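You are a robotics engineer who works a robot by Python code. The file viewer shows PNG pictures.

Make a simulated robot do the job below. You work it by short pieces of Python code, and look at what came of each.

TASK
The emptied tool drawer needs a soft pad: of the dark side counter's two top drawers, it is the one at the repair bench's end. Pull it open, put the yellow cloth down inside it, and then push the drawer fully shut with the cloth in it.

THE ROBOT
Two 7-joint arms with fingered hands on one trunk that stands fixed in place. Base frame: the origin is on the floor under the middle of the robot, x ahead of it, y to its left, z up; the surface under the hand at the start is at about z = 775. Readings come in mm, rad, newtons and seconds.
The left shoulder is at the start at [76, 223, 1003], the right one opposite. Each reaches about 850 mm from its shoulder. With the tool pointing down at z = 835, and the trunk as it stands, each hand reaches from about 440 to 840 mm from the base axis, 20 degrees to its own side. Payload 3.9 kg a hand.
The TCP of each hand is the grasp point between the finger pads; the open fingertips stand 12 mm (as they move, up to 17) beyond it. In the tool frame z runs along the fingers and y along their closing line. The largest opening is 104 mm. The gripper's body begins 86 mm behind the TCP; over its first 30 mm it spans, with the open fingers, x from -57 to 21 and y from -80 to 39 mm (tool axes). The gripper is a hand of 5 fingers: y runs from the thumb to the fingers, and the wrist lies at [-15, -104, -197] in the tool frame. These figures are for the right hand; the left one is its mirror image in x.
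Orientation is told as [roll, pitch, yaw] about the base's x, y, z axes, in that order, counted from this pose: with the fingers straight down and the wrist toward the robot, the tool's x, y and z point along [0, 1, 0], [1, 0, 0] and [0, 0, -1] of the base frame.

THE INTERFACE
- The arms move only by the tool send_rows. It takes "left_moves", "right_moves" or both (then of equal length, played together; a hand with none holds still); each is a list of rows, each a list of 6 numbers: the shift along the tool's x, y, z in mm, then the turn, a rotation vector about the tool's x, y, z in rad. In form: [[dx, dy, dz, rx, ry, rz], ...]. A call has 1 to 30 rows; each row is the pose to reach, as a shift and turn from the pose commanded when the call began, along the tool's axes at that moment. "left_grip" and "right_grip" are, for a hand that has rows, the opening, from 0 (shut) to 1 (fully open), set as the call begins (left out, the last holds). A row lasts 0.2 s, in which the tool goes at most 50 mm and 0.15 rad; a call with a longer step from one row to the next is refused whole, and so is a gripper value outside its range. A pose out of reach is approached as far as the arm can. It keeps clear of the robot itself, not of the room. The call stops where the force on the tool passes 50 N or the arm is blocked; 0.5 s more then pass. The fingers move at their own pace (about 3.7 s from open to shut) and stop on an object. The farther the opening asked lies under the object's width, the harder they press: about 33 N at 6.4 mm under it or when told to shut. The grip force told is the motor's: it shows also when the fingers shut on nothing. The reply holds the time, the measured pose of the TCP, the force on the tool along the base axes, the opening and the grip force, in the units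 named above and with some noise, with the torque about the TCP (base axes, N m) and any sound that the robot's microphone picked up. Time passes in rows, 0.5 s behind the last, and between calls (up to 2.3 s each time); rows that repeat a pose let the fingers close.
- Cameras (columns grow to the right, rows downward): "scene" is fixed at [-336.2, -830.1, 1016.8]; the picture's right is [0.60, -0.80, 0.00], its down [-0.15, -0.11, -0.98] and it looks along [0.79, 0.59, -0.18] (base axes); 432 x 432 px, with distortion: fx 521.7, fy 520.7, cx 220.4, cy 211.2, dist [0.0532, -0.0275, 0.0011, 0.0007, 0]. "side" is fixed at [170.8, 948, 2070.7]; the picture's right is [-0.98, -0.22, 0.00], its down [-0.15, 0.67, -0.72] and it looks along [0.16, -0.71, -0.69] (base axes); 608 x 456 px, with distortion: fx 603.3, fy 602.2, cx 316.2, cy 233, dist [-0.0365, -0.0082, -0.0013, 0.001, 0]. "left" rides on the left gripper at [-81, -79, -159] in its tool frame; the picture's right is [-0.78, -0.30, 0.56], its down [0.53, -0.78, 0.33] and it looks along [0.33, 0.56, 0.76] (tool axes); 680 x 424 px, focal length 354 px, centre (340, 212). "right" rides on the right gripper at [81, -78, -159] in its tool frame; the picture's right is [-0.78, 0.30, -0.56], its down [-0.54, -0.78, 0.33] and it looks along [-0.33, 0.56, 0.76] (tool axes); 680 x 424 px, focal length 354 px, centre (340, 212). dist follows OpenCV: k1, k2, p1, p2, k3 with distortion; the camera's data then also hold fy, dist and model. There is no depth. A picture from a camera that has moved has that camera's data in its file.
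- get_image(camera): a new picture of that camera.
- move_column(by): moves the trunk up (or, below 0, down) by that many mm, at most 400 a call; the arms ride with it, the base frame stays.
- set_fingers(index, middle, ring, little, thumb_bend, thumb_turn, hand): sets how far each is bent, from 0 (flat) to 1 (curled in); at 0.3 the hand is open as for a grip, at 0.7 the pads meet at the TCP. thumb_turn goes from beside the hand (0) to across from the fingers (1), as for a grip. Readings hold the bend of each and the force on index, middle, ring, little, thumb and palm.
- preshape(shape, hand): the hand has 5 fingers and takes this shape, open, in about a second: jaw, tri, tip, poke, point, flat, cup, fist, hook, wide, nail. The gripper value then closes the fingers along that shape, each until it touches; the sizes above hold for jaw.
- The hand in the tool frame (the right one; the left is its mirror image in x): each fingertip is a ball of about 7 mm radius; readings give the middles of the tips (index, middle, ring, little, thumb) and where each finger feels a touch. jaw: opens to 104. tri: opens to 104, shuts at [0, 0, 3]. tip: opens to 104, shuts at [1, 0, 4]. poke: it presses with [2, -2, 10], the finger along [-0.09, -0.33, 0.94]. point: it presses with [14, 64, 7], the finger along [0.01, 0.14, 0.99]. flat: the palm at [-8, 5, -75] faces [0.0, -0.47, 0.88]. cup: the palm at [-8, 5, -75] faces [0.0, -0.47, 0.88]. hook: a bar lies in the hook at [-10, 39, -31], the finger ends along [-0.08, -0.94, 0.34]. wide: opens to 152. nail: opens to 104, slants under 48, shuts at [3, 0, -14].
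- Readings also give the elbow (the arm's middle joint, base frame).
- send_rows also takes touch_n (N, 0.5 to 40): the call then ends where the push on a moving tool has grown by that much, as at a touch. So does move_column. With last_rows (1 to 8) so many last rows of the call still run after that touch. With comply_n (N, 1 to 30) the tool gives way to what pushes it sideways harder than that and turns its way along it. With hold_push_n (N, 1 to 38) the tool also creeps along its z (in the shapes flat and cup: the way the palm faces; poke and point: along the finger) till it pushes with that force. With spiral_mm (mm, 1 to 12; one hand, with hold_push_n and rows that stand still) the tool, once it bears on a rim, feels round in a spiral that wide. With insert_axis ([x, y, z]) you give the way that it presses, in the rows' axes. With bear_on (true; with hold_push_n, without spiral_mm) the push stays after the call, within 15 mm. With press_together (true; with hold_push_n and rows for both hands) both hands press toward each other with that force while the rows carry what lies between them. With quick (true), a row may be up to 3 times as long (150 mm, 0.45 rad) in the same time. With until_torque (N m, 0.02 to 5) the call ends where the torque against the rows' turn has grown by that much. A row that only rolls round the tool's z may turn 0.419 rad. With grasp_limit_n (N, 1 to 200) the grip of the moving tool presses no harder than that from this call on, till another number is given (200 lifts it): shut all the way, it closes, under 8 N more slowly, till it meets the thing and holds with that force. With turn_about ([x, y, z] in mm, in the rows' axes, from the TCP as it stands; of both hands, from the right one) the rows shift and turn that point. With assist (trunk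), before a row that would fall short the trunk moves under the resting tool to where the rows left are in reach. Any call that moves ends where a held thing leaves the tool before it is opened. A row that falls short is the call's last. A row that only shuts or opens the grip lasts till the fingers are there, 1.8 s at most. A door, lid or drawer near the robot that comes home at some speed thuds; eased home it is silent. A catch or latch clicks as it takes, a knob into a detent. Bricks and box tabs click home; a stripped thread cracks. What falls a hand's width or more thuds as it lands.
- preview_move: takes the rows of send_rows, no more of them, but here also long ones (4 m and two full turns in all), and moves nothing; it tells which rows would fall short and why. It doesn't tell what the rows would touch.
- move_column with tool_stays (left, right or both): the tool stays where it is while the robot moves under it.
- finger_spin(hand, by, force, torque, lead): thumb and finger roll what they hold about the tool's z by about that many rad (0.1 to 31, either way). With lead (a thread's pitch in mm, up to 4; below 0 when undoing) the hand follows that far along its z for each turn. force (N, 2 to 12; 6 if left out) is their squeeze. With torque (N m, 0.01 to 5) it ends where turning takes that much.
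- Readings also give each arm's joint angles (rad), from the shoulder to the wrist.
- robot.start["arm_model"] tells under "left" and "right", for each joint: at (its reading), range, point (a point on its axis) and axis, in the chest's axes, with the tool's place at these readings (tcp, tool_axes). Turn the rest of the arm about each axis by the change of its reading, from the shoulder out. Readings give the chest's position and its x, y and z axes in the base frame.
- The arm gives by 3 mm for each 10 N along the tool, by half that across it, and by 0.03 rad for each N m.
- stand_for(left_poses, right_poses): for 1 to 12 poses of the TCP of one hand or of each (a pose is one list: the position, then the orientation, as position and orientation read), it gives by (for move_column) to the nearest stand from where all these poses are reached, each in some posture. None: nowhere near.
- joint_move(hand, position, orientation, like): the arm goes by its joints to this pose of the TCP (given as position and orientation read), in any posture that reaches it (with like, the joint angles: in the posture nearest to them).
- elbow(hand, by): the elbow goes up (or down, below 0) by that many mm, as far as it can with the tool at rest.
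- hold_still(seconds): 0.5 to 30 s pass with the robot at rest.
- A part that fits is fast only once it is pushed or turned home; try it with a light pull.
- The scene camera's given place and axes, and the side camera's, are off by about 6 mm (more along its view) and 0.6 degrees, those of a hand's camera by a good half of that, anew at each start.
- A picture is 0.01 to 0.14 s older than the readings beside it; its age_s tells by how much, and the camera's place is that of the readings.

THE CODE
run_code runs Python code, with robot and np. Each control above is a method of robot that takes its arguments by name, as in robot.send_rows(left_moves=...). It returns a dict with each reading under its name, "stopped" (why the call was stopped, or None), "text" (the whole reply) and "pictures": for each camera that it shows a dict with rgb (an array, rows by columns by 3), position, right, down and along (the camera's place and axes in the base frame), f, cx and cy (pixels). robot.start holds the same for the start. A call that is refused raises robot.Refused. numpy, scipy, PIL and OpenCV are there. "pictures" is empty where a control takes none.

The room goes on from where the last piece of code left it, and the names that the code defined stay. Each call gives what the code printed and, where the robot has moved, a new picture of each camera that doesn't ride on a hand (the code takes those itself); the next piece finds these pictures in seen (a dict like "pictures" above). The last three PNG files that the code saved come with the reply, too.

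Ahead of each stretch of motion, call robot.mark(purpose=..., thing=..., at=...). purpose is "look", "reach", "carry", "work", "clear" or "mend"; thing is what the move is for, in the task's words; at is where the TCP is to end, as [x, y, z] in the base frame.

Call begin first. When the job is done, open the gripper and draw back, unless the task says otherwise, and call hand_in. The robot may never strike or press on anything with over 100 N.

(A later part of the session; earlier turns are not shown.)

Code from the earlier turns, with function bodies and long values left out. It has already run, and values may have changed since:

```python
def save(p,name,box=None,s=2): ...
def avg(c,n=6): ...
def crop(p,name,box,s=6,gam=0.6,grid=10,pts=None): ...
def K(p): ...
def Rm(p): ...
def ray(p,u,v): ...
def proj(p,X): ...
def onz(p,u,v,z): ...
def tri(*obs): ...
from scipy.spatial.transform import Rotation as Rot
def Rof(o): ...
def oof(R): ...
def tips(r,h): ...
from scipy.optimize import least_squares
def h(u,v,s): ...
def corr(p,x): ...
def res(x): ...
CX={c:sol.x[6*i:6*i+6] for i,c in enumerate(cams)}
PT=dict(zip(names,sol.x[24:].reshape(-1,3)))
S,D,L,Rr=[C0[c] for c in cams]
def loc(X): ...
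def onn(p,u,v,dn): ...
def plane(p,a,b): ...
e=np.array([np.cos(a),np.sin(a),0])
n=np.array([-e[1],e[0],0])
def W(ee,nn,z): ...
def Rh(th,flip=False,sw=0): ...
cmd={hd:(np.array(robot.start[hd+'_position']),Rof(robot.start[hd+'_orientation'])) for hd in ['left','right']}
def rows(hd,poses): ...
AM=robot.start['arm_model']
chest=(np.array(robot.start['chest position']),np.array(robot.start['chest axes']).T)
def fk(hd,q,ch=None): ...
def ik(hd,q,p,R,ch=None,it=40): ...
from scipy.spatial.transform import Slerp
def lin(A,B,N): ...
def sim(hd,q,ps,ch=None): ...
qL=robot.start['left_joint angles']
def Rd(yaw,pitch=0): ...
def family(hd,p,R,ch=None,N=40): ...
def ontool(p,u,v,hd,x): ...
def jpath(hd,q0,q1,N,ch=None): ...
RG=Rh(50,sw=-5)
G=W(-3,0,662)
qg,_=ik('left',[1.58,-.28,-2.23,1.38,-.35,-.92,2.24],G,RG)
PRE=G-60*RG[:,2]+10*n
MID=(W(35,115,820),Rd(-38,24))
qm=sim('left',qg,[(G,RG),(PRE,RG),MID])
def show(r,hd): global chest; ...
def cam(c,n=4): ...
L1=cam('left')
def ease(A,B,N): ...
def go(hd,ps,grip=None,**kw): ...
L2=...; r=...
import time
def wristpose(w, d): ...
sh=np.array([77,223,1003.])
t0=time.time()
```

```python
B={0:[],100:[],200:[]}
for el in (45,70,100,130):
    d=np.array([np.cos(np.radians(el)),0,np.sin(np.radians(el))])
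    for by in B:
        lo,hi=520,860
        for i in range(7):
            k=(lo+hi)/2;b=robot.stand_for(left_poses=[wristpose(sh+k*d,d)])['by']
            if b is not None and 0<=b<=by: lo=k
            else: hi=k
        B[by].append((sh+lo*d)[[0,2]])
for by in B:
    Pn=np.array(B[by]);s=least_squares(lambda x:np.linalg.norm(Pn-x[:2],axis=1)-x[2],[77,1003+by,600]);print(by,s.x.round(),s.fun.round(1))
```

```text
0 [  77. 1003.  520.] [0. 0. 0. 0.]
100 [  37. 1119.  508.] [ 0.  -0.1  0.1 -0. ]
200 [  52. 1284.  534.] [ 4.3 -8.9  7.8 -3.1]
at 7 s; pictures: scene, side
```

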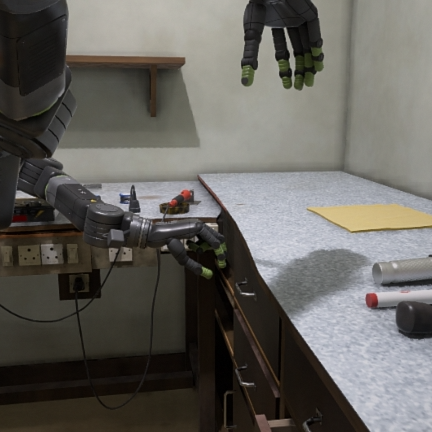

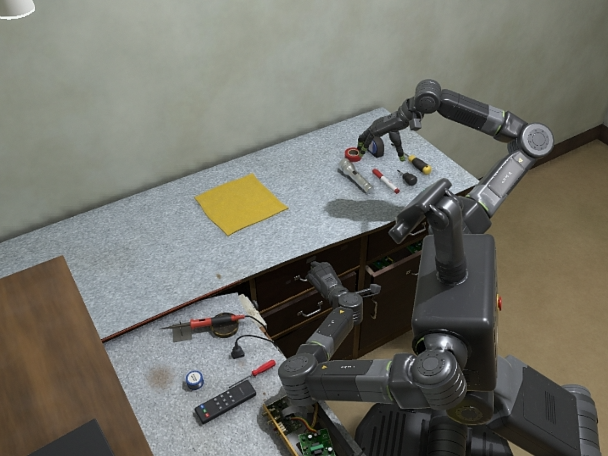

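```python
def ctl(hd,q,p,R,ch):
    rg=np.array(AM[hd]['range']);q,er=ik(hd,q,p,R,ch)
    for k in range(4):
        t,T,pts,ax=fk(hd,q,ch);J=np.vstack([np.cross(ax,t-pts).T/300,ax.T]);nv=np.linalg.svd(J)[2][-1]
        g=np.maximum(0,rg[:,0]+.4-q)-np.maximum(0,q-rg[:,1]+.4)
        q,er=ik(hd,q+nv*np.clip(GAIN*(nv@g),-.05,.05),p,R,ch)
    return q,er
def clear(pts):
    # bench top, chassis, switch box (local boxes)
    boxes=[((225,0,560),(900,1200,750)),((255,370,750),(500,700,800)),((208,0,680),(260,145,740))];m=1e9
    for a_,b_,ra,rb in [(pts[1],pts[3],50,62),(pts[3],pts[4],62,48),(pts[4],pts[5],48,45)]:
        for t in np.linspace(0,1,8):
            x=loc(a_+(b_-a_)*t)
            for lo,hi in boxes: m=min(m,np.linalg.norm(np.maximum(0,np.maximum(np.array(lo)-x,x-hi)))-(ra+(rb-ra)*t))
    return round(m)
for GAIN in (.5,1,2):
    q=np.array([2.112,-0.08,-1.922,2.065,0.511,-1.216,1.923])
    for p,R in ease(MID,(PRE,RG),12): q,_=ctl('left',q,p,R,chest)
    print(GAIN,q.round(2),clear(fk('left',q)[2]))
GAIN=1
def chat(dz):
    Rc=Rot.from_rotvec([0,-dz*.0009,0]).as_matrix()@chest[1];return (chest[0]+[-.37*dz,0,dz],Rc)
for dz in (0,80,110,135):
  for RR in (RG,):
    q=np.array(r['left_joint angles'])
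    for k in np.linspace(0,dz,6): q,_=ctl('left',q,PRE,RG,chat(k))
    ch=chat(dz);print('dz',dz,'pre',loc(fk('left',q,ch)[2][3]))
    cur=(PRE,RG)
    for k in (0,60,120,180,220,260):
        for p,R in lin(cur,(G+k*n,RR),10 if k==0 else 3): q,er=ctl('left',q,p,R,ch)
        cur=(G+k*n,RR);pts=fk('left',q,ch)[2];print('   ',k,q.round(2),round(er,3),loc(pts[3]).round(),clear(pts))
crop(L1,'a.png',(420,205,540,285),9,gam=.7,pts=[PT[k] for k in ['nr','nb','fb','fr']])
crop(L2,'b.png',(320,225,470,325),8,gam=.7,pts=[PT[k] for k in ['nr','nb','fb','fr']])
```

```text
0.5 [ 1.49 -0.07 -1.98  1.7  -0.32 -1.    1.88] 20
1 [ 1.42 -0.04 -1.92  1.7  -0.34 -0.97  1.79] 3
2 [ 1.36 -0.02 -1.86  1.7  -0.35 -0.95  1.72] -10
dz 0 pre [279.7 421.1 850.9]
    0 [ 1.14 -0.11 -1.71  1.38 -0.48 -0.72  1.62] 0.0 [231. 424. 803.] -38
    60 [ 1.09  0.02 -1.73  1.63 -0.51 -0.84  1.57] 0.0 [258. 460. 787.] -62
    120 [ 1.05  0.14 -1.78  1.84 -0.57 -0.95  1.54] 0.0 [277. 497. 776.] -62
    180 [ 0.99  0.26 -1.83  2.02 -0.66 -1.03  1.53] 0.0 [292. 536. 766.] -62
    220 [ 0.95  0.33 -1.88  2.12 -0.73 -1.08  1.52] 0.0 [298. 563. 761.] -62
    260 [ 0.91  0.41 -1.94  2.21 -0.83 -1.11  1.51] 0.0 [304. 592. 758.] -62
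dz 80 pre [236.5 454.1 894.7]
    0 [ 0.91 -0.19 -1.65  1.   -0.89 -0.48  1.91] 0.0 [167. 453. 853.] 41
    60 [ 0.87 -0.02 -1.67  1.3  -0.82 -0.6   1.77] 0.0 [203. 496. 836.] 1
    120 [ 0.82  0.13 -1.71  1.53 -0.83 -0.7   1.72] 0.0 [228. 539. 826.] -25
    180 [ 0.77  0.27 -1.75  1.72 -0.89 -0.78  1.69] 0.0 [246. 584. 820.] -40
    220 [ 0.73  0.35 -1.78  1.82 -0.95 -0.82  1.69] 0.0 [255. 614. 819.] -43
    260 [ 0.69  0.44 -1.82  1.91 -1.02 -0.85  1.7 ] 0.0 [262. 645. 820.] -45
dz 110 pre [214.6 465.8 910.4]
    0 [ 0.84 -0.26 -1.63  0.79 -1.19 -0.41  2.19] 0.0 [134. 455. 880.] 83
    60 [ 0.78 -0.05 -1.62  1.14 -1.01 -0.51  1.91] 0.0 [175. 507. 856.] 36
    120 [ 0.73  0.11 -1.66  1.39 -0.97 -0.61  1.82] 0.0 [203. 552. 845.] 7
    180 [ 0.68  0.25 -1.7   1.59 -1.01 -0.68  1.78] 0.0 [223. 598. 840.] -11
    220 [ 0.64  0.34 -1.72  1.69 -1.06 -0.72  1.78] 0.0 [232. 630. 839.] -17
    260 [ 0.59  0.43 -1.75  1.79 -1.13 -0.76  1.79] 0.0 [240. 660. 841.] -18
dz 135 pre [193.3 474.5 924. ]
    0 [ 0.81 -0.35 -1.69  0.54 -1.51 -0.41  2.59] 0.0 [100. 448. 912.] 121
    60 [ 0.7  -0.1  -1.56  0.99 -1.25 -0.43  2.09] 0.0 [147. 513. 874.] 69
    120 [ 0.63  0.07 -1.57  1.26 -1.15 -0.51  1.92] 0.0 [176. 565. 858.] 37
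    180 [ 0.57  0.22 -1.6   1.47 -1.15 -0.58  1.86] 0.0 [196. 614. 853.] 17
    220 [ 0.53  0.32 -1.63  1.58 -1.19 -0.62  1.85] 0.0 [206. 646. 853.] 10
    260 [ 0.49  0.41 -1.65  1.67 -1.25 -0.65  1.86] 0.0 [215. 678. 855.] 7
at 7 s; pictures: a.png, b.png
```

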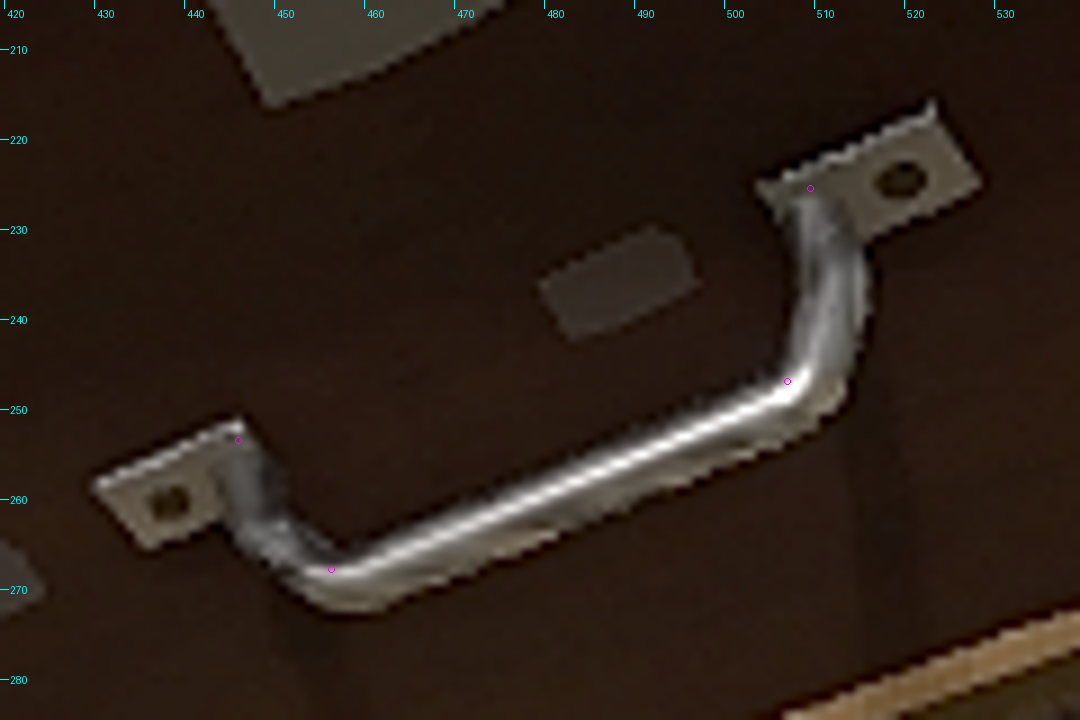

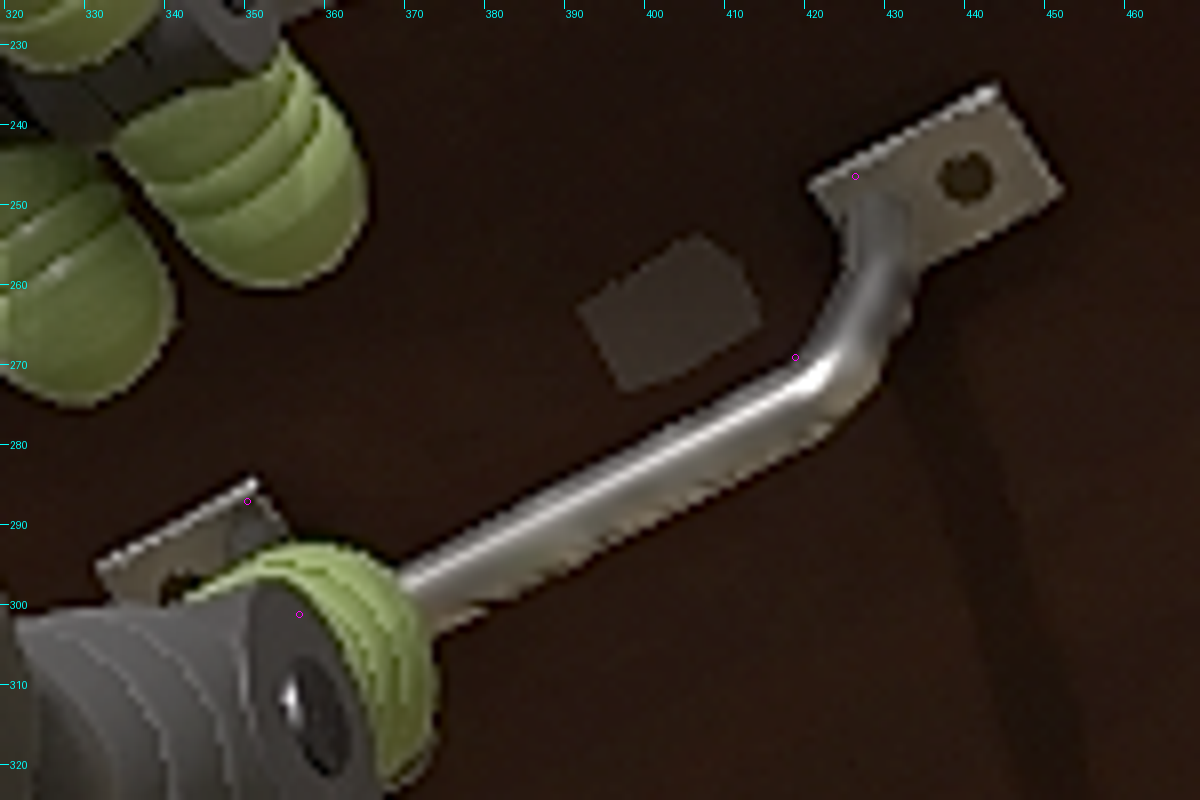

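```python
S2=cam('scene');D2=cam('side');R2=cam('right')
TL2=tips(r,'left')
print('hole',loc(tri((L1,519.7,224.4),(L2,440.3,246.6))[0]),tri((L1,519.7,224.4),(L2,440.3,246.6))[1])
for nm,ob in [('nb',[(L1,509,248.5),(L2,422.5,273.5),(S,240.5,292.7),(Rr,149,194)]),('fb',[(L1,457,269.3),(S,236,283.7),(Rr,140.5,162)]),('nr',[(L1,510.5,228),(L2,428.5,252.5),(S,254.5,293.7),(Rr,167,197)])]:
    X,er=tri(*ob);print(nm,loc(X),er)
print('nb L only',loc(tri((L1,509,248.5),(L2,422.5,273.5))[0]))
print('patch',loc(tri((L1,449.5,216.5),(L2,*h(712,457,2)))[0]),loc(tri((L1,*h(1201,310,2)),(L2,*h(1050,293,2)))[0]))
crop(S2,'a.png',(0,140,270,310),5,gam=.6,pts=list(TL2))
crop(R2,'b.png',(0,60,240,260),5,gam=.6,pts=list(TL2))
crop(D2,'c.png',(230,240,410,456),5,gam=.6,pts=list(TL2))
```

```text
hole [-43.6 -24.  657. ] [0.2, 0.2]
nb [-26.    0.9 660.7] [0.7, 2.0, 2.1, 1.3]
fb [ 25.6   0.2 661.7] [1.0, 0.8, 0.5]
nr [-34.2 -23.1 660. ] [1.2, 2.0, 2.9, 0.3]
nb L only [-25.7  -1.5 657. ]
patch [  4.8 -30.  700.5] [-124.4  -24.8  692. ]
at 7 s; pictures: a.png, b.png, c.png
```

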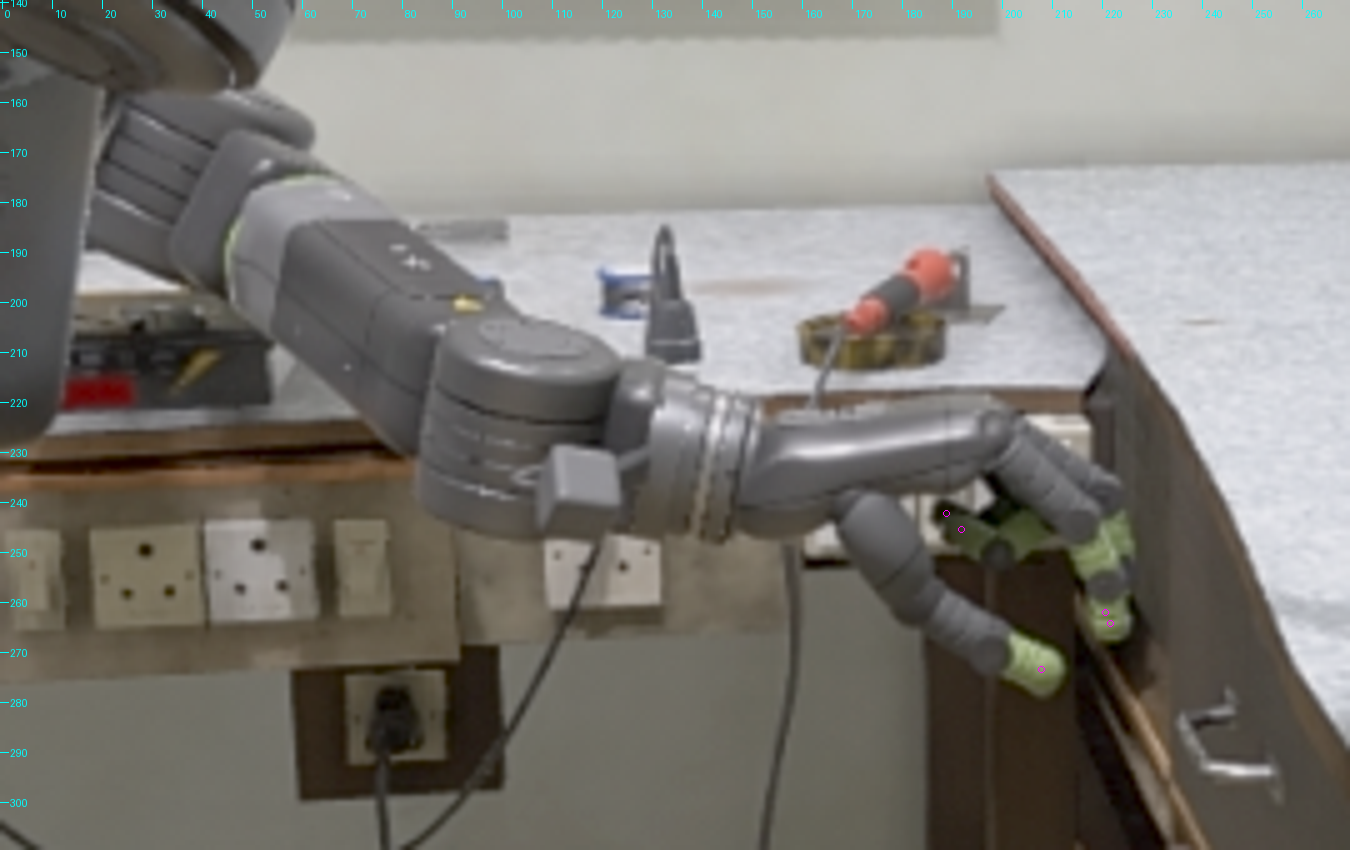

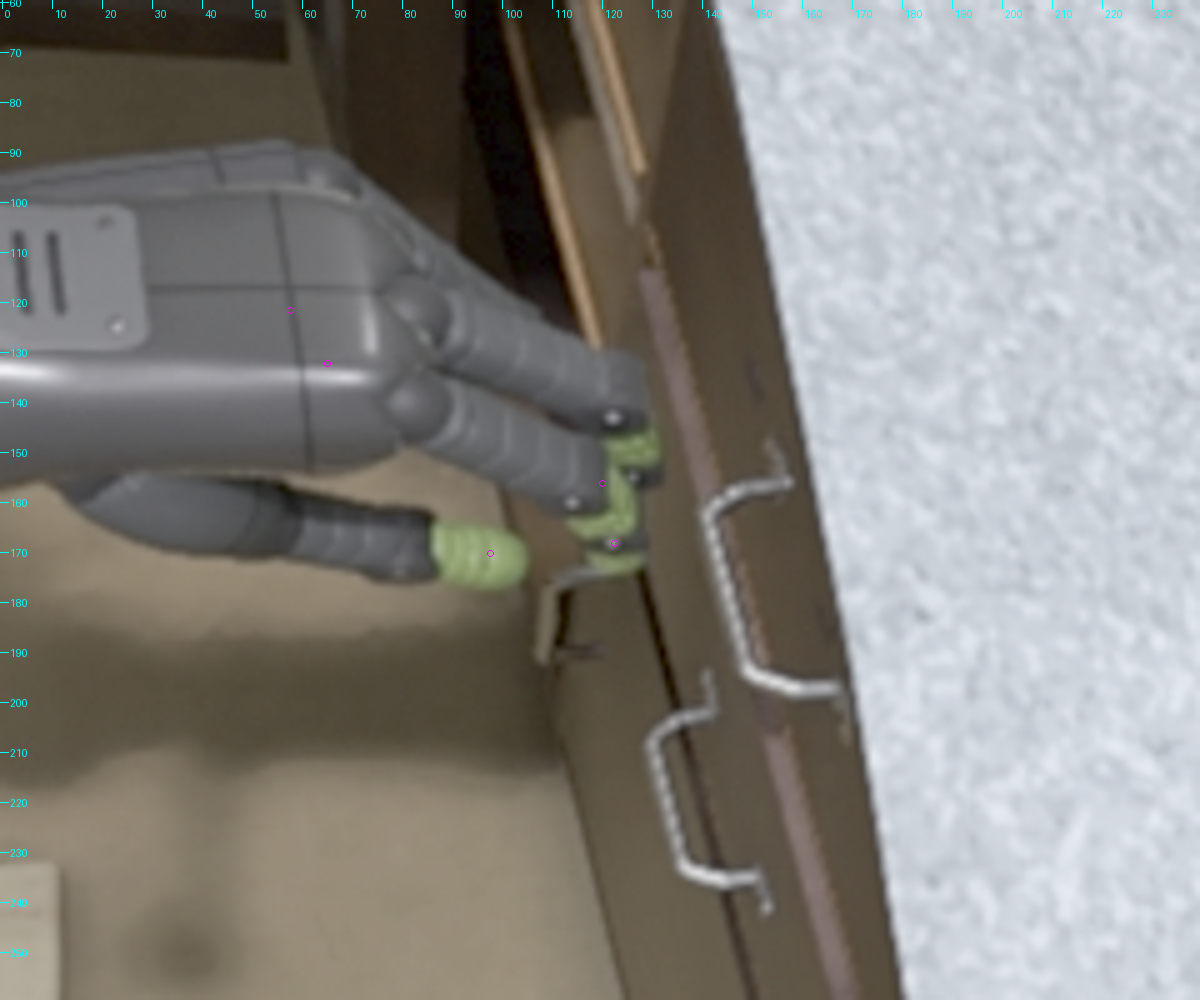

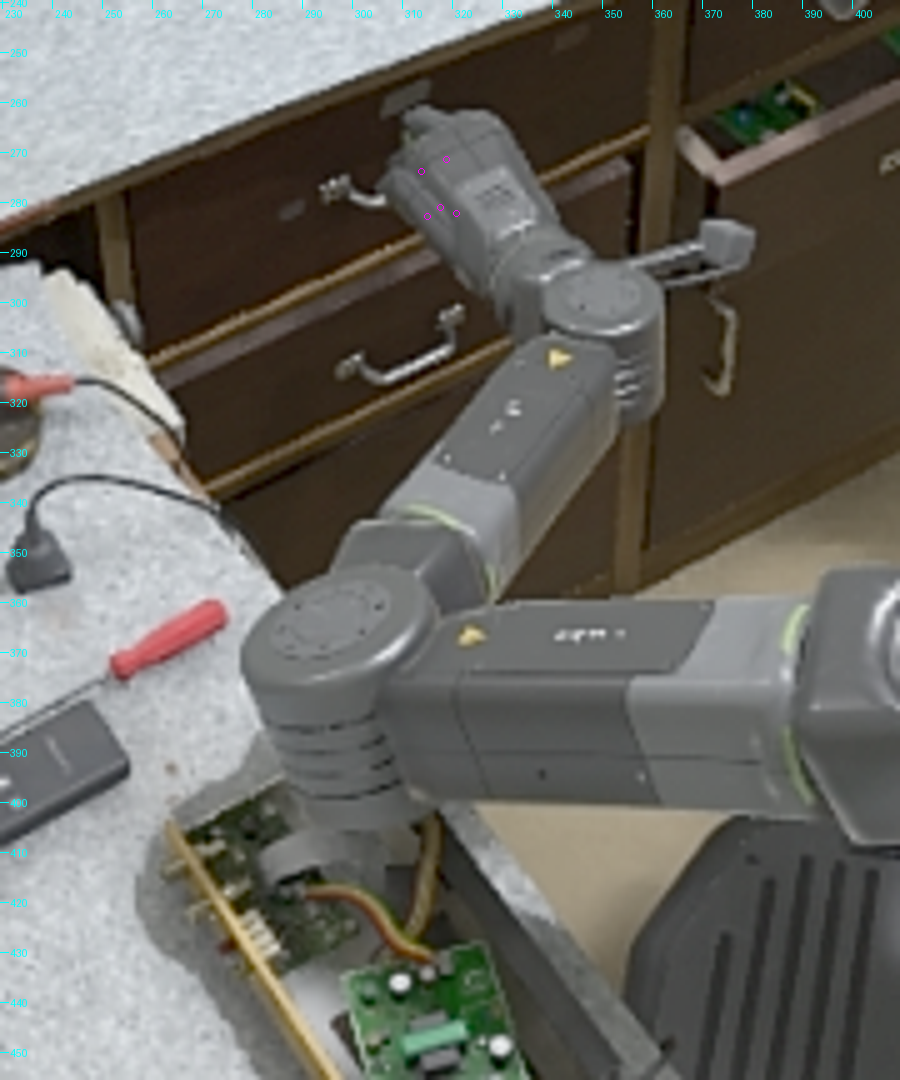

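```python
r=robot.move_column(by=125,tool_stays='both');show(r,'left');show(r,'right');print(r['chest axes'],r['trunk travel left (down, up)'])
print(fk('left',r['left_joint angles'])[2].round())
GAIN=2
def simpull(q,cur,ks,ch=None):
    q=np.array(q)
    for k in ks:
        for p,R in lin(cur,(G+k*n,RG),10 if k==0 else 3): q,er=ctl('left',q,p,R,ch)
        cur=(G+k*n,RG);pts=fk('left',q,ch)[2];print('   ',k,q.round(2),round(er,3),loc(pts[3]).round(),clear(pts))
G=W(0,-2,657.5)
simpull(r['left_joint angles'],cmd['left'],(0,60,120,180,220,260))
print(robot.preview_move(left_moves=rows('left',[(G,RG),(G+280*n,RG)]))['text'])
```

```text
t 9.9 stopped None
left [430.5, -260.3, 707.5] loc [  2.4  49.8 707.5] ori [-0.085, -0.695, -0.787] F(e,n,z) [0.1 0.8 0.4] T [-0.04, 0.0, 0.01]
 gap 16.4 gf 0.1 ff [0.1, 0.0, 0.0, 0.1, 0.1, 0.1] tips [[-8.5, 15.3, 4.1], [9.4, 15.4, 4.0], [24.4, -6.7, -54.9], [36.0, -8.2, -61.4], [0.4, -16.9, 2.7]]
 q [0.99, -0.099, -1.962, 1.171, -0.784, -0.682, 2.128] elbow [203.5 458.4 940. ] chest [-11.1, -3.3, 1143.2]
t 9.9 stopped None
right [295.6, -456.9, 1044.5] loc [-231.9    5.3 1044.5] ori [0.002, 0.002, -0.001] F(e,n,z) [-0.4  0.7  0.4] T [-0.03, 0.02, -0.04]
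 gap 103.6 gf 0.2 ff [0.0, 0.0, 0.0, 0.1, 0.1, 0.0] tips [[5.2, 57.5, 3.8], [-11.0, 59.1, 3.7], [-27.9, 59.0, 0.2], [-42.9, 56.7, -19.1], [0.7, -58.6, 2.3]]
 q [1.016, 2.192, -0.848, 2.232, 1.84, -0.873, 0.202] elbow [-549.1  260.8 1255.3] chest [-11.1, -3.3, 1143.2]
[[0.9979, 0.0002, -0.0649], [0.0, 1.0, 0.0026], [0.0649, -0.0026, 0.9979]] [-259.0, 132.0]
[[  28.  152. 1141.]
 [  28.  222. 1141.]
 [ 106.  212. 1082.]
 [ 282.  171.  940.]
 [ 302.   91.  886.]
 [ 309.  -91.  791.]
 [ 344. -132.  779.]]
    0 [ 0.76 -0.36 -1.65  0.5  -1.6  -0.4   2.65] 0.0 [ 95. 446. 910.] 120
    60 [ 0.63 -0.1  -1.52  0.97 -1.31 -0.4   2.11] 0.0 [143. 514. 869.] 69
    120 [ 0.56  0.07 -1.53  1.25 -1.19 -0.47  1.92] 0.0 [171. 568. 853.] 37
    180 [ 0.5   0.23 -1.56  1.46 -1.18 -0.54  1.85] 0.0 [191. 618. 847.] 18
    220 [ 0.45  0.32 -1.58  1.57 -1.22 -0.58  1.85] 0.0 [201. 651. 847.] 10
    260 [ 0.41  0.41 -1.6   1.66 -1.28 -0.61  1.86] 0.0 [209. 683. 851.] 7
left hand would fall short: row 1 (row 1: the arm would meet the robot's body; short by 10.0 mm and 0.0 rad; another posture of the arm reaches the last pose; with assist the robot looks for a place from which the rows are in reach)
left fingertips at the last pose, as now bent (base frame): [[273.0, -116.0, 665.0], [285.0, -105.0, 664.0], [262.0, -51.0, 693.0], [267.0, -40.0, 697.0], [260.0, -92.0, 644.0]]
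at 10 s; pictures: scene, side
```

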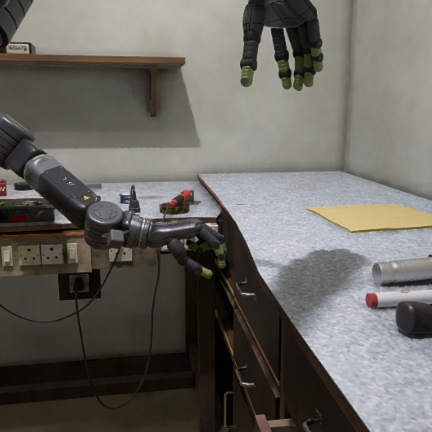

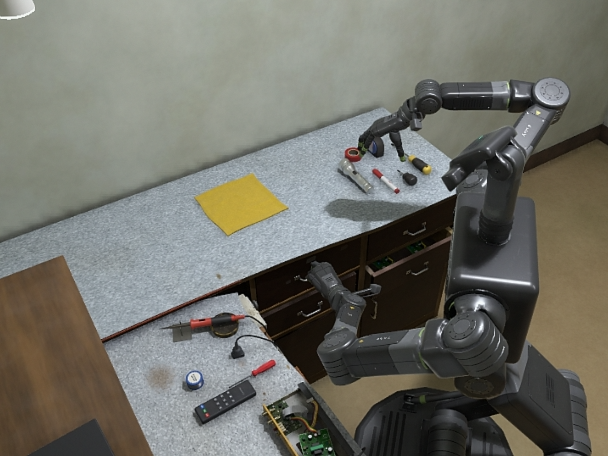

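```python
cmd['left']=(np.array(r['left_position']),Rof(r['left_orientation']));cmd['right']=(np.array(r['right_position']),Rof(r['right_orientation']))
for th,sw,ee in [(50,-5,5),(50,-12,3),(50,-18,3),(53,-10,3),(53,-14,3),(55,-10,3),(47,-15,3)]:
    R=Rh(th,sw=sw);g=W(ee,-5,657)
    ps=lin(cmd['left'],(g,R),8)
    print(th,sw,ee,robot.preview_move(left_moves=rows('left',ps))['text'][:130].replace('\n',' '))
    q=np.array(r['left_joint angles'])
    for p,Q in ps:q,er=ctl('left',q,p,Q,None)
    print('    ',q.round(2))
```

```text
50 -5 5 left hand would fall short: row 7, 8 (row 7: the arm would meet the robot's body; short by 4.0 mm and 0.0 rad; the last pose is in
     [ 0.77 -0.38 -1.69  0.46 -1.62 -0.41  2.72]
50 -12 3 left hand would fall short: row 8 (row 8: the arm is stretched; short by 12.0 mm and 0.017 rad; the last pose is in reach with the
     [ 0.86 -0.36 -1.93  0.49 -1.57 -0.44  3.  ]
50 -18 3 left hand would fall short: row 7, 8 (row 7: joint 7 at its end (1 is at the shoulder); short by 10.0 mm and 0.035 rad; the last p
     [ 0.93 -0.3  -2.03  0.62 -1.42 -0.45  3.  ]
53 -10 3 left hand would fall short: row 8 (row 8: the arm would meet the robot's body; short by 9.0 mm and 0.017 rad; the last pose is in 
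     [ 0.83 -0.37 -1.79  0.46 -1.66 -0.34  2.94]
53 -14 3 left hand would fall short: row 8 (row 8: joint 7 at its end (1 is at the shoulder); short by 10.0 mm and 0.017 rad; the last pose
     [ 0.88 -0.34 -1.9   0.53 -1.57 -0.36  3.  ]
55 -10 3 left hand would fall short: row 8 (row 8: the arm would meet the robot's body; short by 8.0 mm and 0.017 rad; the last pose is in 
     [ 0.83 -0.36 -1.72  0.49 -1.62 -0.28  2.84]
47 -15 3 left hand would fall short: row 7, 8 (row 7: joint 7 at its end (1 is at the shoulder); short by 7.0 mm and 0.017 rad; the last po
     [ 0.84 -0.3  -1.86  0.55 -1.66 -0.46  3.  ]
at 10 s; pictures: scene, side
```

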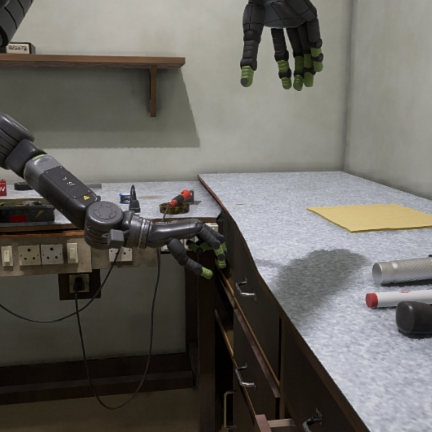

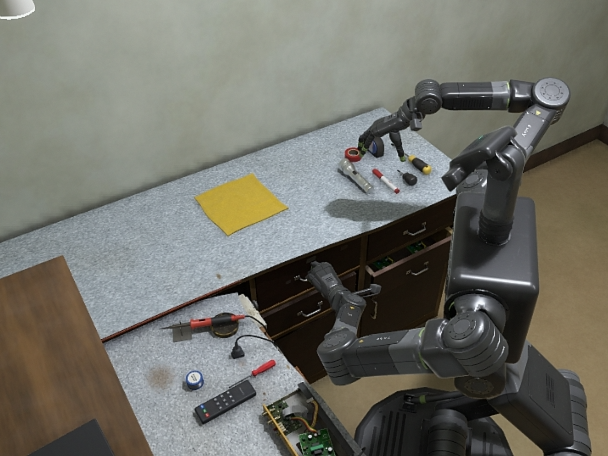

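```python
r=robot.move_column(by=-28);show(r,'left');show(r,'right')
for hd in cmd: cmd[hd]=(np.array(r[hd+'_position']),Rof(r[hd+'_orientation']))
RG=Rh(50,sw=-3)
simpull(r['left_joint angles'],cmd['left'],(0,60,90,120,180,220,260))
print(robot.preview_move(left_moves=rows('left',[(W(0,12,669),RG),(W(0,-8,657),RG),(G+280*n,RG)]))['text'])
L3=cam('left');crop(L3,'a.png',(280,150,520,340),5,gam=.7,pts=[W(-26,0,660),W(25.5,0,660),W(-43.6,-24,660)]+list(tips(r,'left')))
```

```text
t 11.0 stopped None
left [432.3, -260.8, 679.9] loc [  3.3  48.2 679.9] ori [-0.087, -0.694, -0.787] F(e,n,z) [-0.9 -0.1 -0.1] T [-0.03, -0.04, 0.0]
 gap 16.4 gf 0.1 ff [0.0, 0.0, 0.0, 0.0, 0.0, 0.0] tips [[-8.5, 15.3, 4.1], [9.4, 15.4, 4.0], [24.4, -6.7, -54.9], [36.0, -8.2, -61.4], [0.4, -16.9, 2.7]]
 q [0.435, -0.124, -1.072, 1.201, -0.663, -0.22, 1.004] elbow [102.9 546.8 811.9] chest [-4.1, -2.5, 1116.0]
t 11.0 stopped None
right [295.6, -457.2, 1019.2] loc [-232.1    5.1 1019.2] ori [0.0, 0.0, -0.001] F(e,n,z) [-0.8 -0.1 -0.4] T [-0.03, 0.01, -0.01]
 gap 103.6 gf 0.0 ff [0.0, 0.0, 0.0, 0.0, 0.1, 0.0] tips [[5.2, 57.5, 3.8], [-11.0, 59.1, 3.7], [-27.9, 59.0, 0.2], [-42.9, 56.7, -19.1], [0.7, -58.6, 2.3]]
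 q [1.065, 2.218, -0.866, 2.244, 1.859, -0.873, 0.182] elbow [-545.8  264.1 1227.4] chest [-4.1, -2.5, 1116.0]
    0 [ 0.76 -0.27 -1.53  0.77 -1.22 -0.39  2.1 ] 0.0 [123. 460. 869.] 87
    60 [ 0.7  -0.06 -1.56  1.13 -1.01 -0.5   1.82] 0.0 [165. 512. 845.] 39
    90 [ 0.67  0.02 -1.58  1.27 -0.98 -0.55  1.77] 0.0 [180. 536. 838.] 22
    120 [ 0.64  0.1  -1.6   1.39 -0.97 -0.59  1.73] 0.0 [192. 559. 833.] 9
    180 [ 0.58  0.24 -1.63  1.58 -1.01 -0.67  1.7 ] 0.0 [211. 607. 828.] -10
    220 [ 0.54  0.33 -1.66  1.69 -1.06 -0.7   1.7 ] 0.0 [220. 639. 827.] -18
    260 [ 0.49  0.42 -1.68  1.78 -1.13 -0.74  1.72] 0.0 [228. 671. 830.] -22
every row is in reach
left fingertips at the last pose, as now bent (base frame): [[272.0, -116.0, 664.0], [285.0, -105.0, 664.0], [259.0, -52.0, 693.0], [264.0, -41.0, 697.0], [260.0, -92.0, 643.0]]
at 11 s; pictures: scene, side, a.png
```

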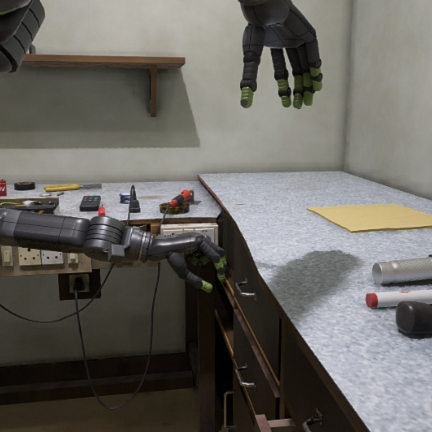

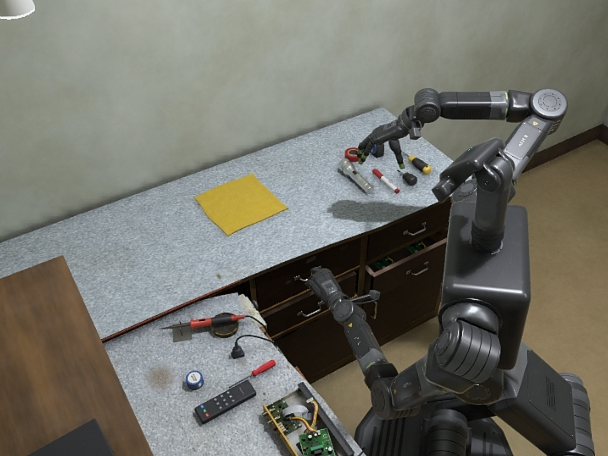

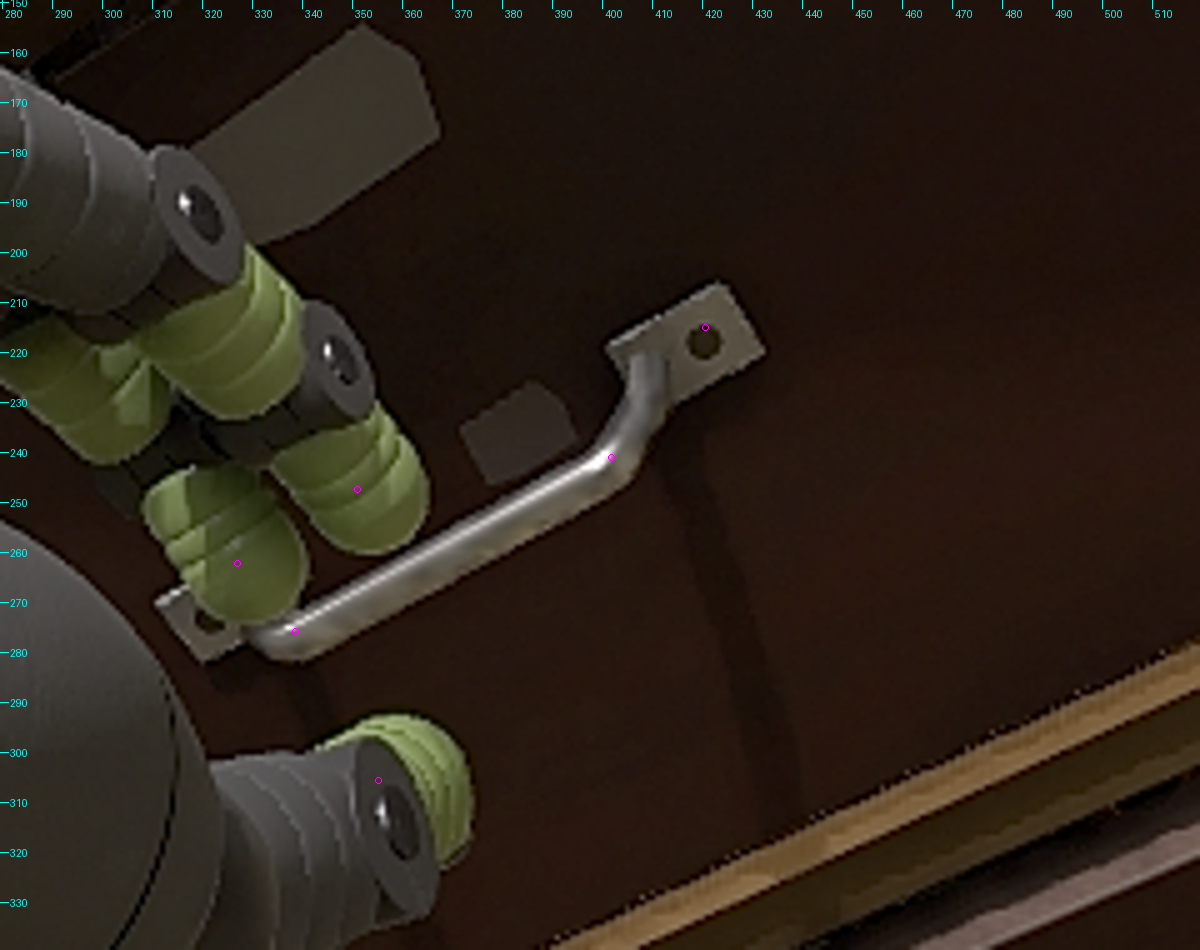

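```python
ps=[(W(2,38,678),RG),(W(1,26,674.5),RG),(W(0,15,670),RG),(W(0,7,664.5),RG),(W(0,3,660),RG),(W(0,1.5,656.5),RG)]
r=go('left',ps,touch_n=6)
L4=cam('left');crop(L4,'a.png',(260,170,460,350),5,gam=.7)
crop(cam('scene'),'b.png',(200,245,280,320),10,gam=.6)
crop(cam('right'),'c.png',(70,100,200,230),7,gam=.6)
```

```text
t 14.7 stopped None
left [460.4, -295.5, 656.6] loc [ -1.2   3.7 656.6] ori [-0.057, -0.703, -0.787] F(e,n,z) [1.5 2.3 0.1] T [-0.08, -0.06, 0.05]
 gap 16.3 gf 0.1 ff [0.1, 2.2, 0.1, 0.0, 0.0, 0.0] tips [[-8.5, 15.3, 4.1], [8.2, 15.0, 4.4], [24.4, -6.7, -54.9], [36.0, -8.2, -61.4], [0.4, -16.9, 2.7]]
 q [0.773, -0.237, -1.581, 0.833, -1.161, -0.426, 2.08] elbow [135.3 462.9 866.9] chest [-3.6, -2.4, 1115.5]
{'left_touch': [None, [8.4, 34.9, -1.5], None, None, None], "left joints allow a turn about the tool's z of": [0.698, 0.0]}
at 15 s; pictures: scene, side, a.png, b.png, c.png
```

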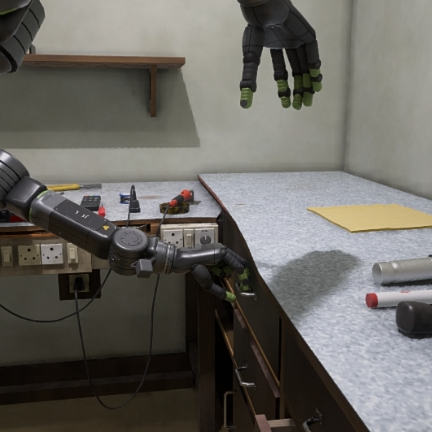

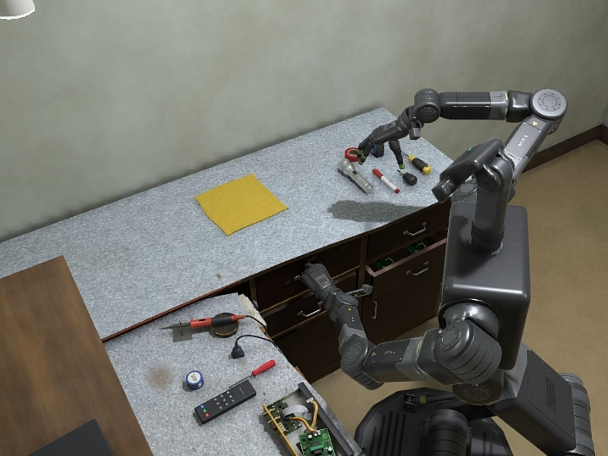

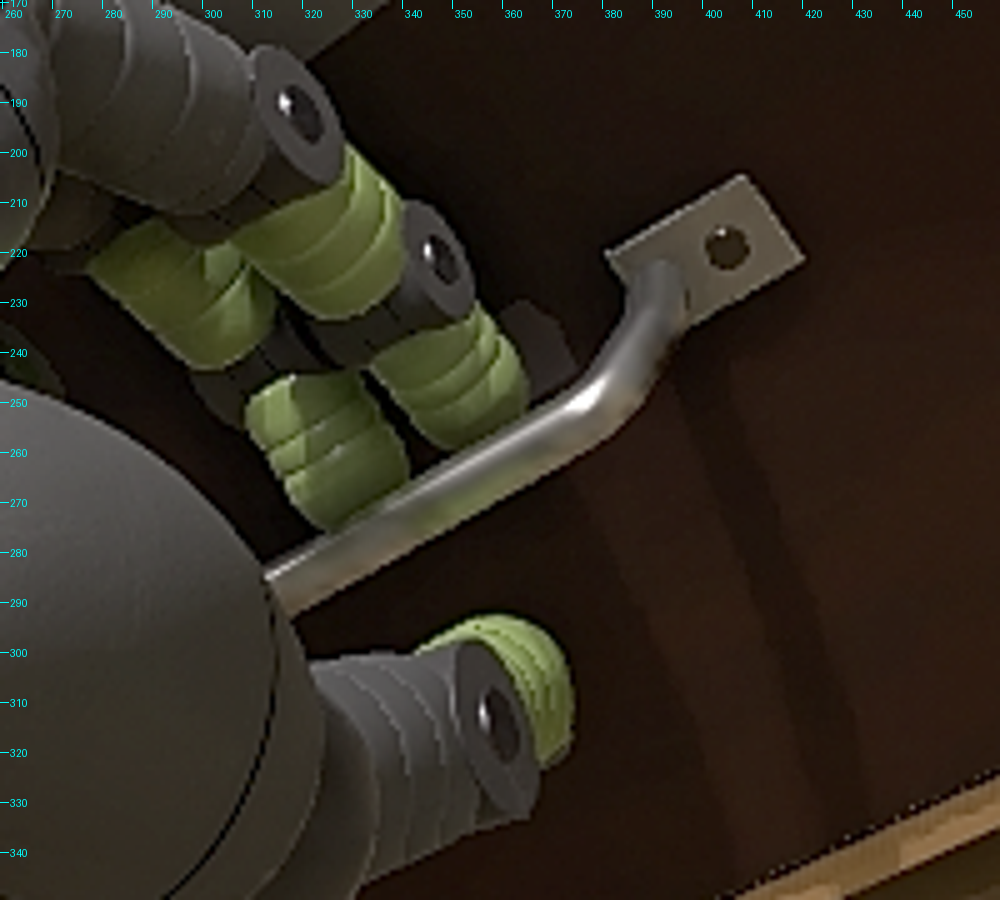

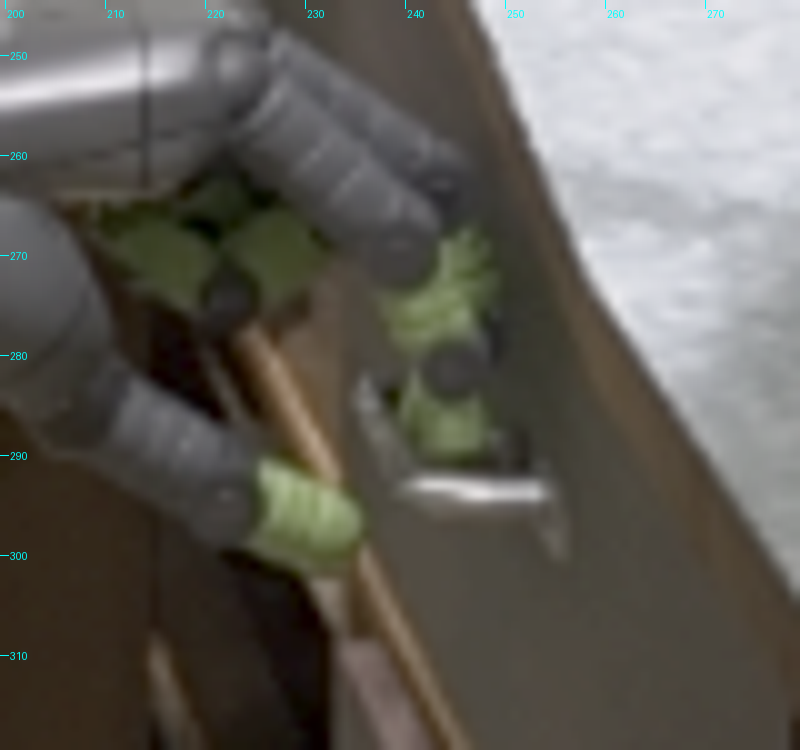

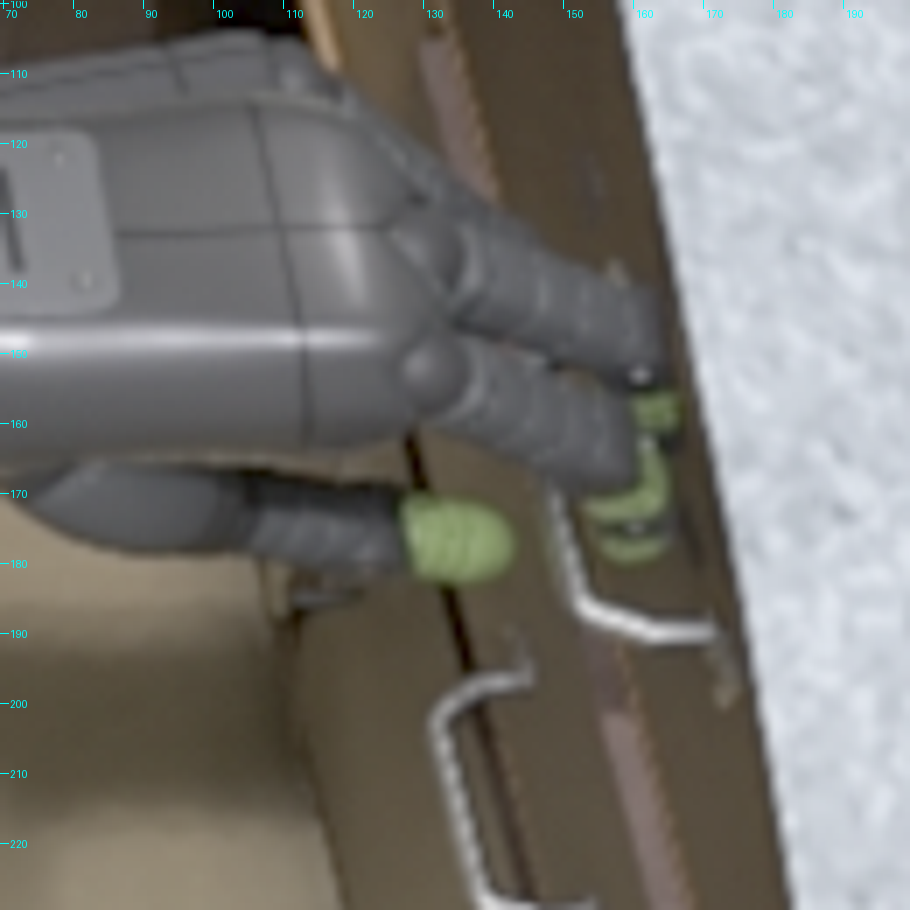

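```python
ps=[(W(0,1.5,654.5),RG),(W(0,0,654),RG),(W(0,-1.5,654.5),RG),(W(0,-2,655),RG)]
r=go('left',ps,grip=0)
L4=cam('left');crop(L4,'a.png',(260,170,460,350),5,gam=.7)
crop(cam('scene'),'b.png',(200,245,280,320),10,gam=.6)
```

```text
t 16.0 stopped None
left [465.4, -298.6, 650.7] loc [  0.1  -2.  650.7] ori [-0.059, -0.695, -0.787] F(e,n,z) [-0.1 -5.  -3.9] T [-0.02, 0.0, 0.01]
 gap 0.0 gf 33.3 ff [14.4, 10.7, 0.1, 0.0, 26.7, 0.1] tips [[-7.1, 5.5, 3.3], [9.3, 1.5, 0.4], [25.1, -7.3, -58.5], [36.3, -8.0, -65.8], [-1.3, 0.3, 0.4]]
 q [0.777, -0.262, -1.585, 0.778, -1.204, -0.412, 2.138] elbow [128.6 457.5 871.2] chest [-2.2, -4.7, 1115.5]
{'left_touch': [[-7.3, 6.9, -3.6], [6.7, 4.0, -2.4], None, None, [-0.7, 2.3, -4.1]], "left joints allow a turn about the tool's z of": [0.698, 0.0]}
at 16 s; pictures: scene, side, a.png, b.png
```

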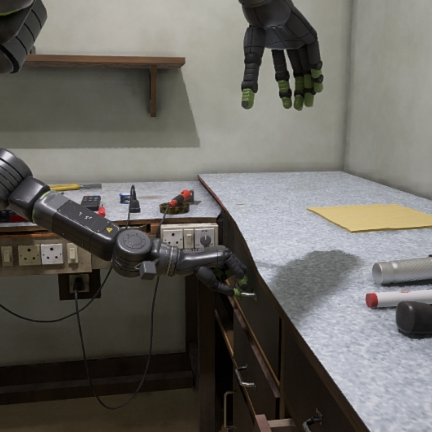

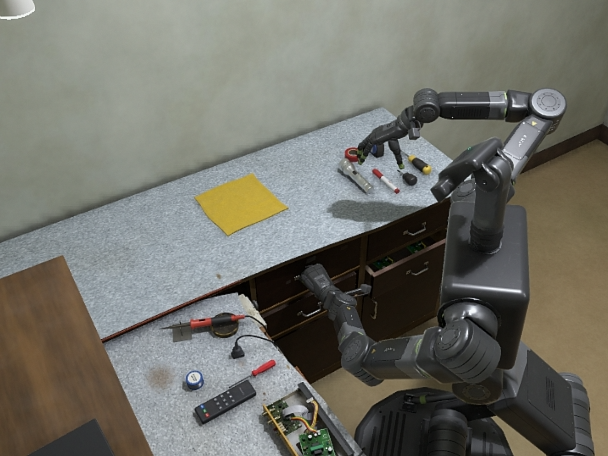

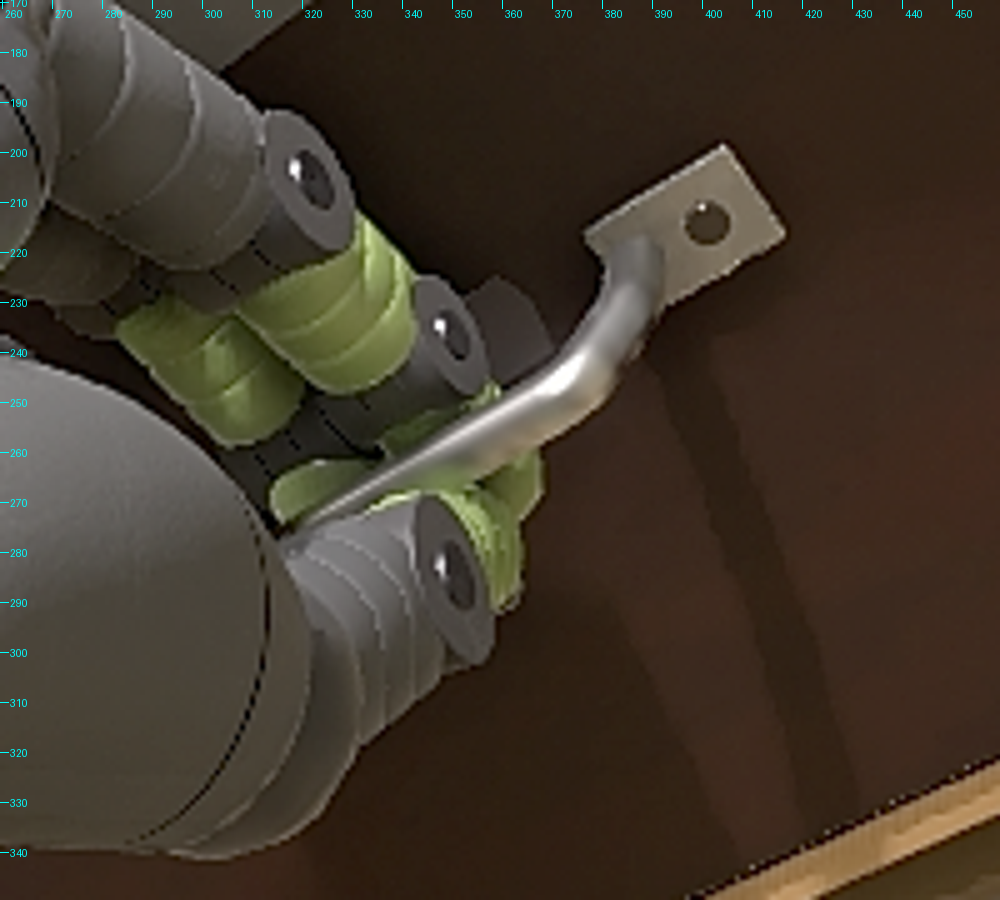

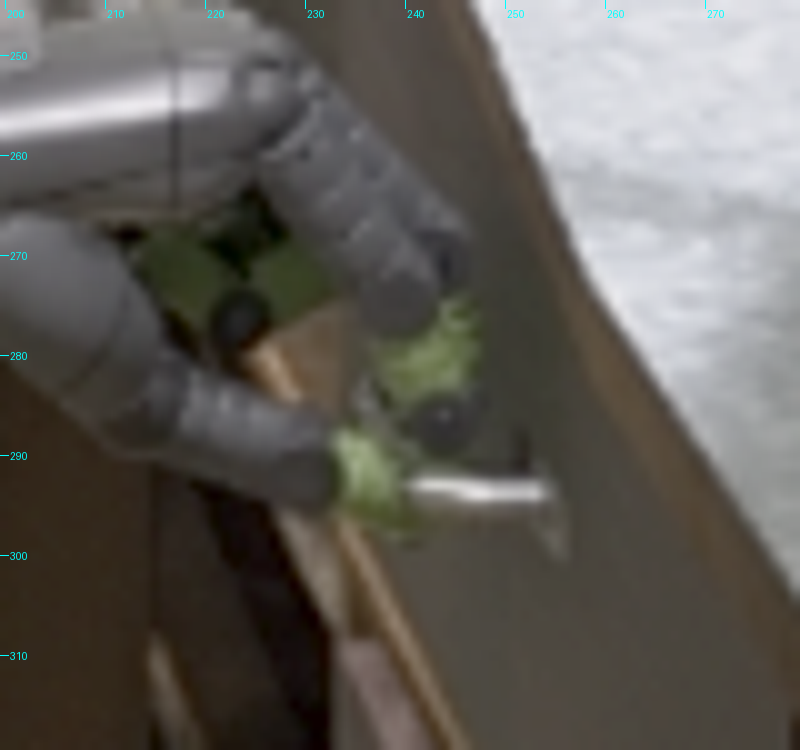

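```python
robot.mark(purpose='work',thing="pull open the top drawer at the repair bench's end",at=W(0,260,653).tolist())
r=go('left',ease(cmd['left'],(W(0,100,653),RG),9))
L5=cam('left');crop(L5,'a.png',(0,0,680,424),2,gam=.7,grid=40)
R5=cam('right');crop(R5,'b.png',(0,0,680,424),2,gam=.7,grid=40)
```

```text
t 18.3 stopped None
left [393.7, -227.7, 649.5] loc [ -0.8  98.9 649.5] ori [-0.059, -0.696, -0.79] F(e,n,z) [-0.8 -4.2 -3.3] T [0.02, 0.0, -0.03]
 gap 0.0 gf 32.7 ff [0.0, 13.0, 0.0, 0.1, 30.3, 0.0] tips [[-7.9, 7.1, 3.2], [9.7, 0.0, 1.6], [24.6, -3.7, -67.0], [36.9, -4.7, -68.9], [-1.3, 1.8, -0.1]]
 q [0.675, 0.052, -1.621, 1.304, -0.998, -0.579, 1.81] elbow [186.1 541.2 834.6] chest [-2.9, -4.0, 1115.5]
{'left_touch': [None, [7.2, 3.6, -3.2], None, None, [-0.8, 3.1, -2.9]], "left joints allow a turn about the tool's z of": [3.142, -0.698]}
at 18 s; pictures: scene, side, a.png, b.png
```

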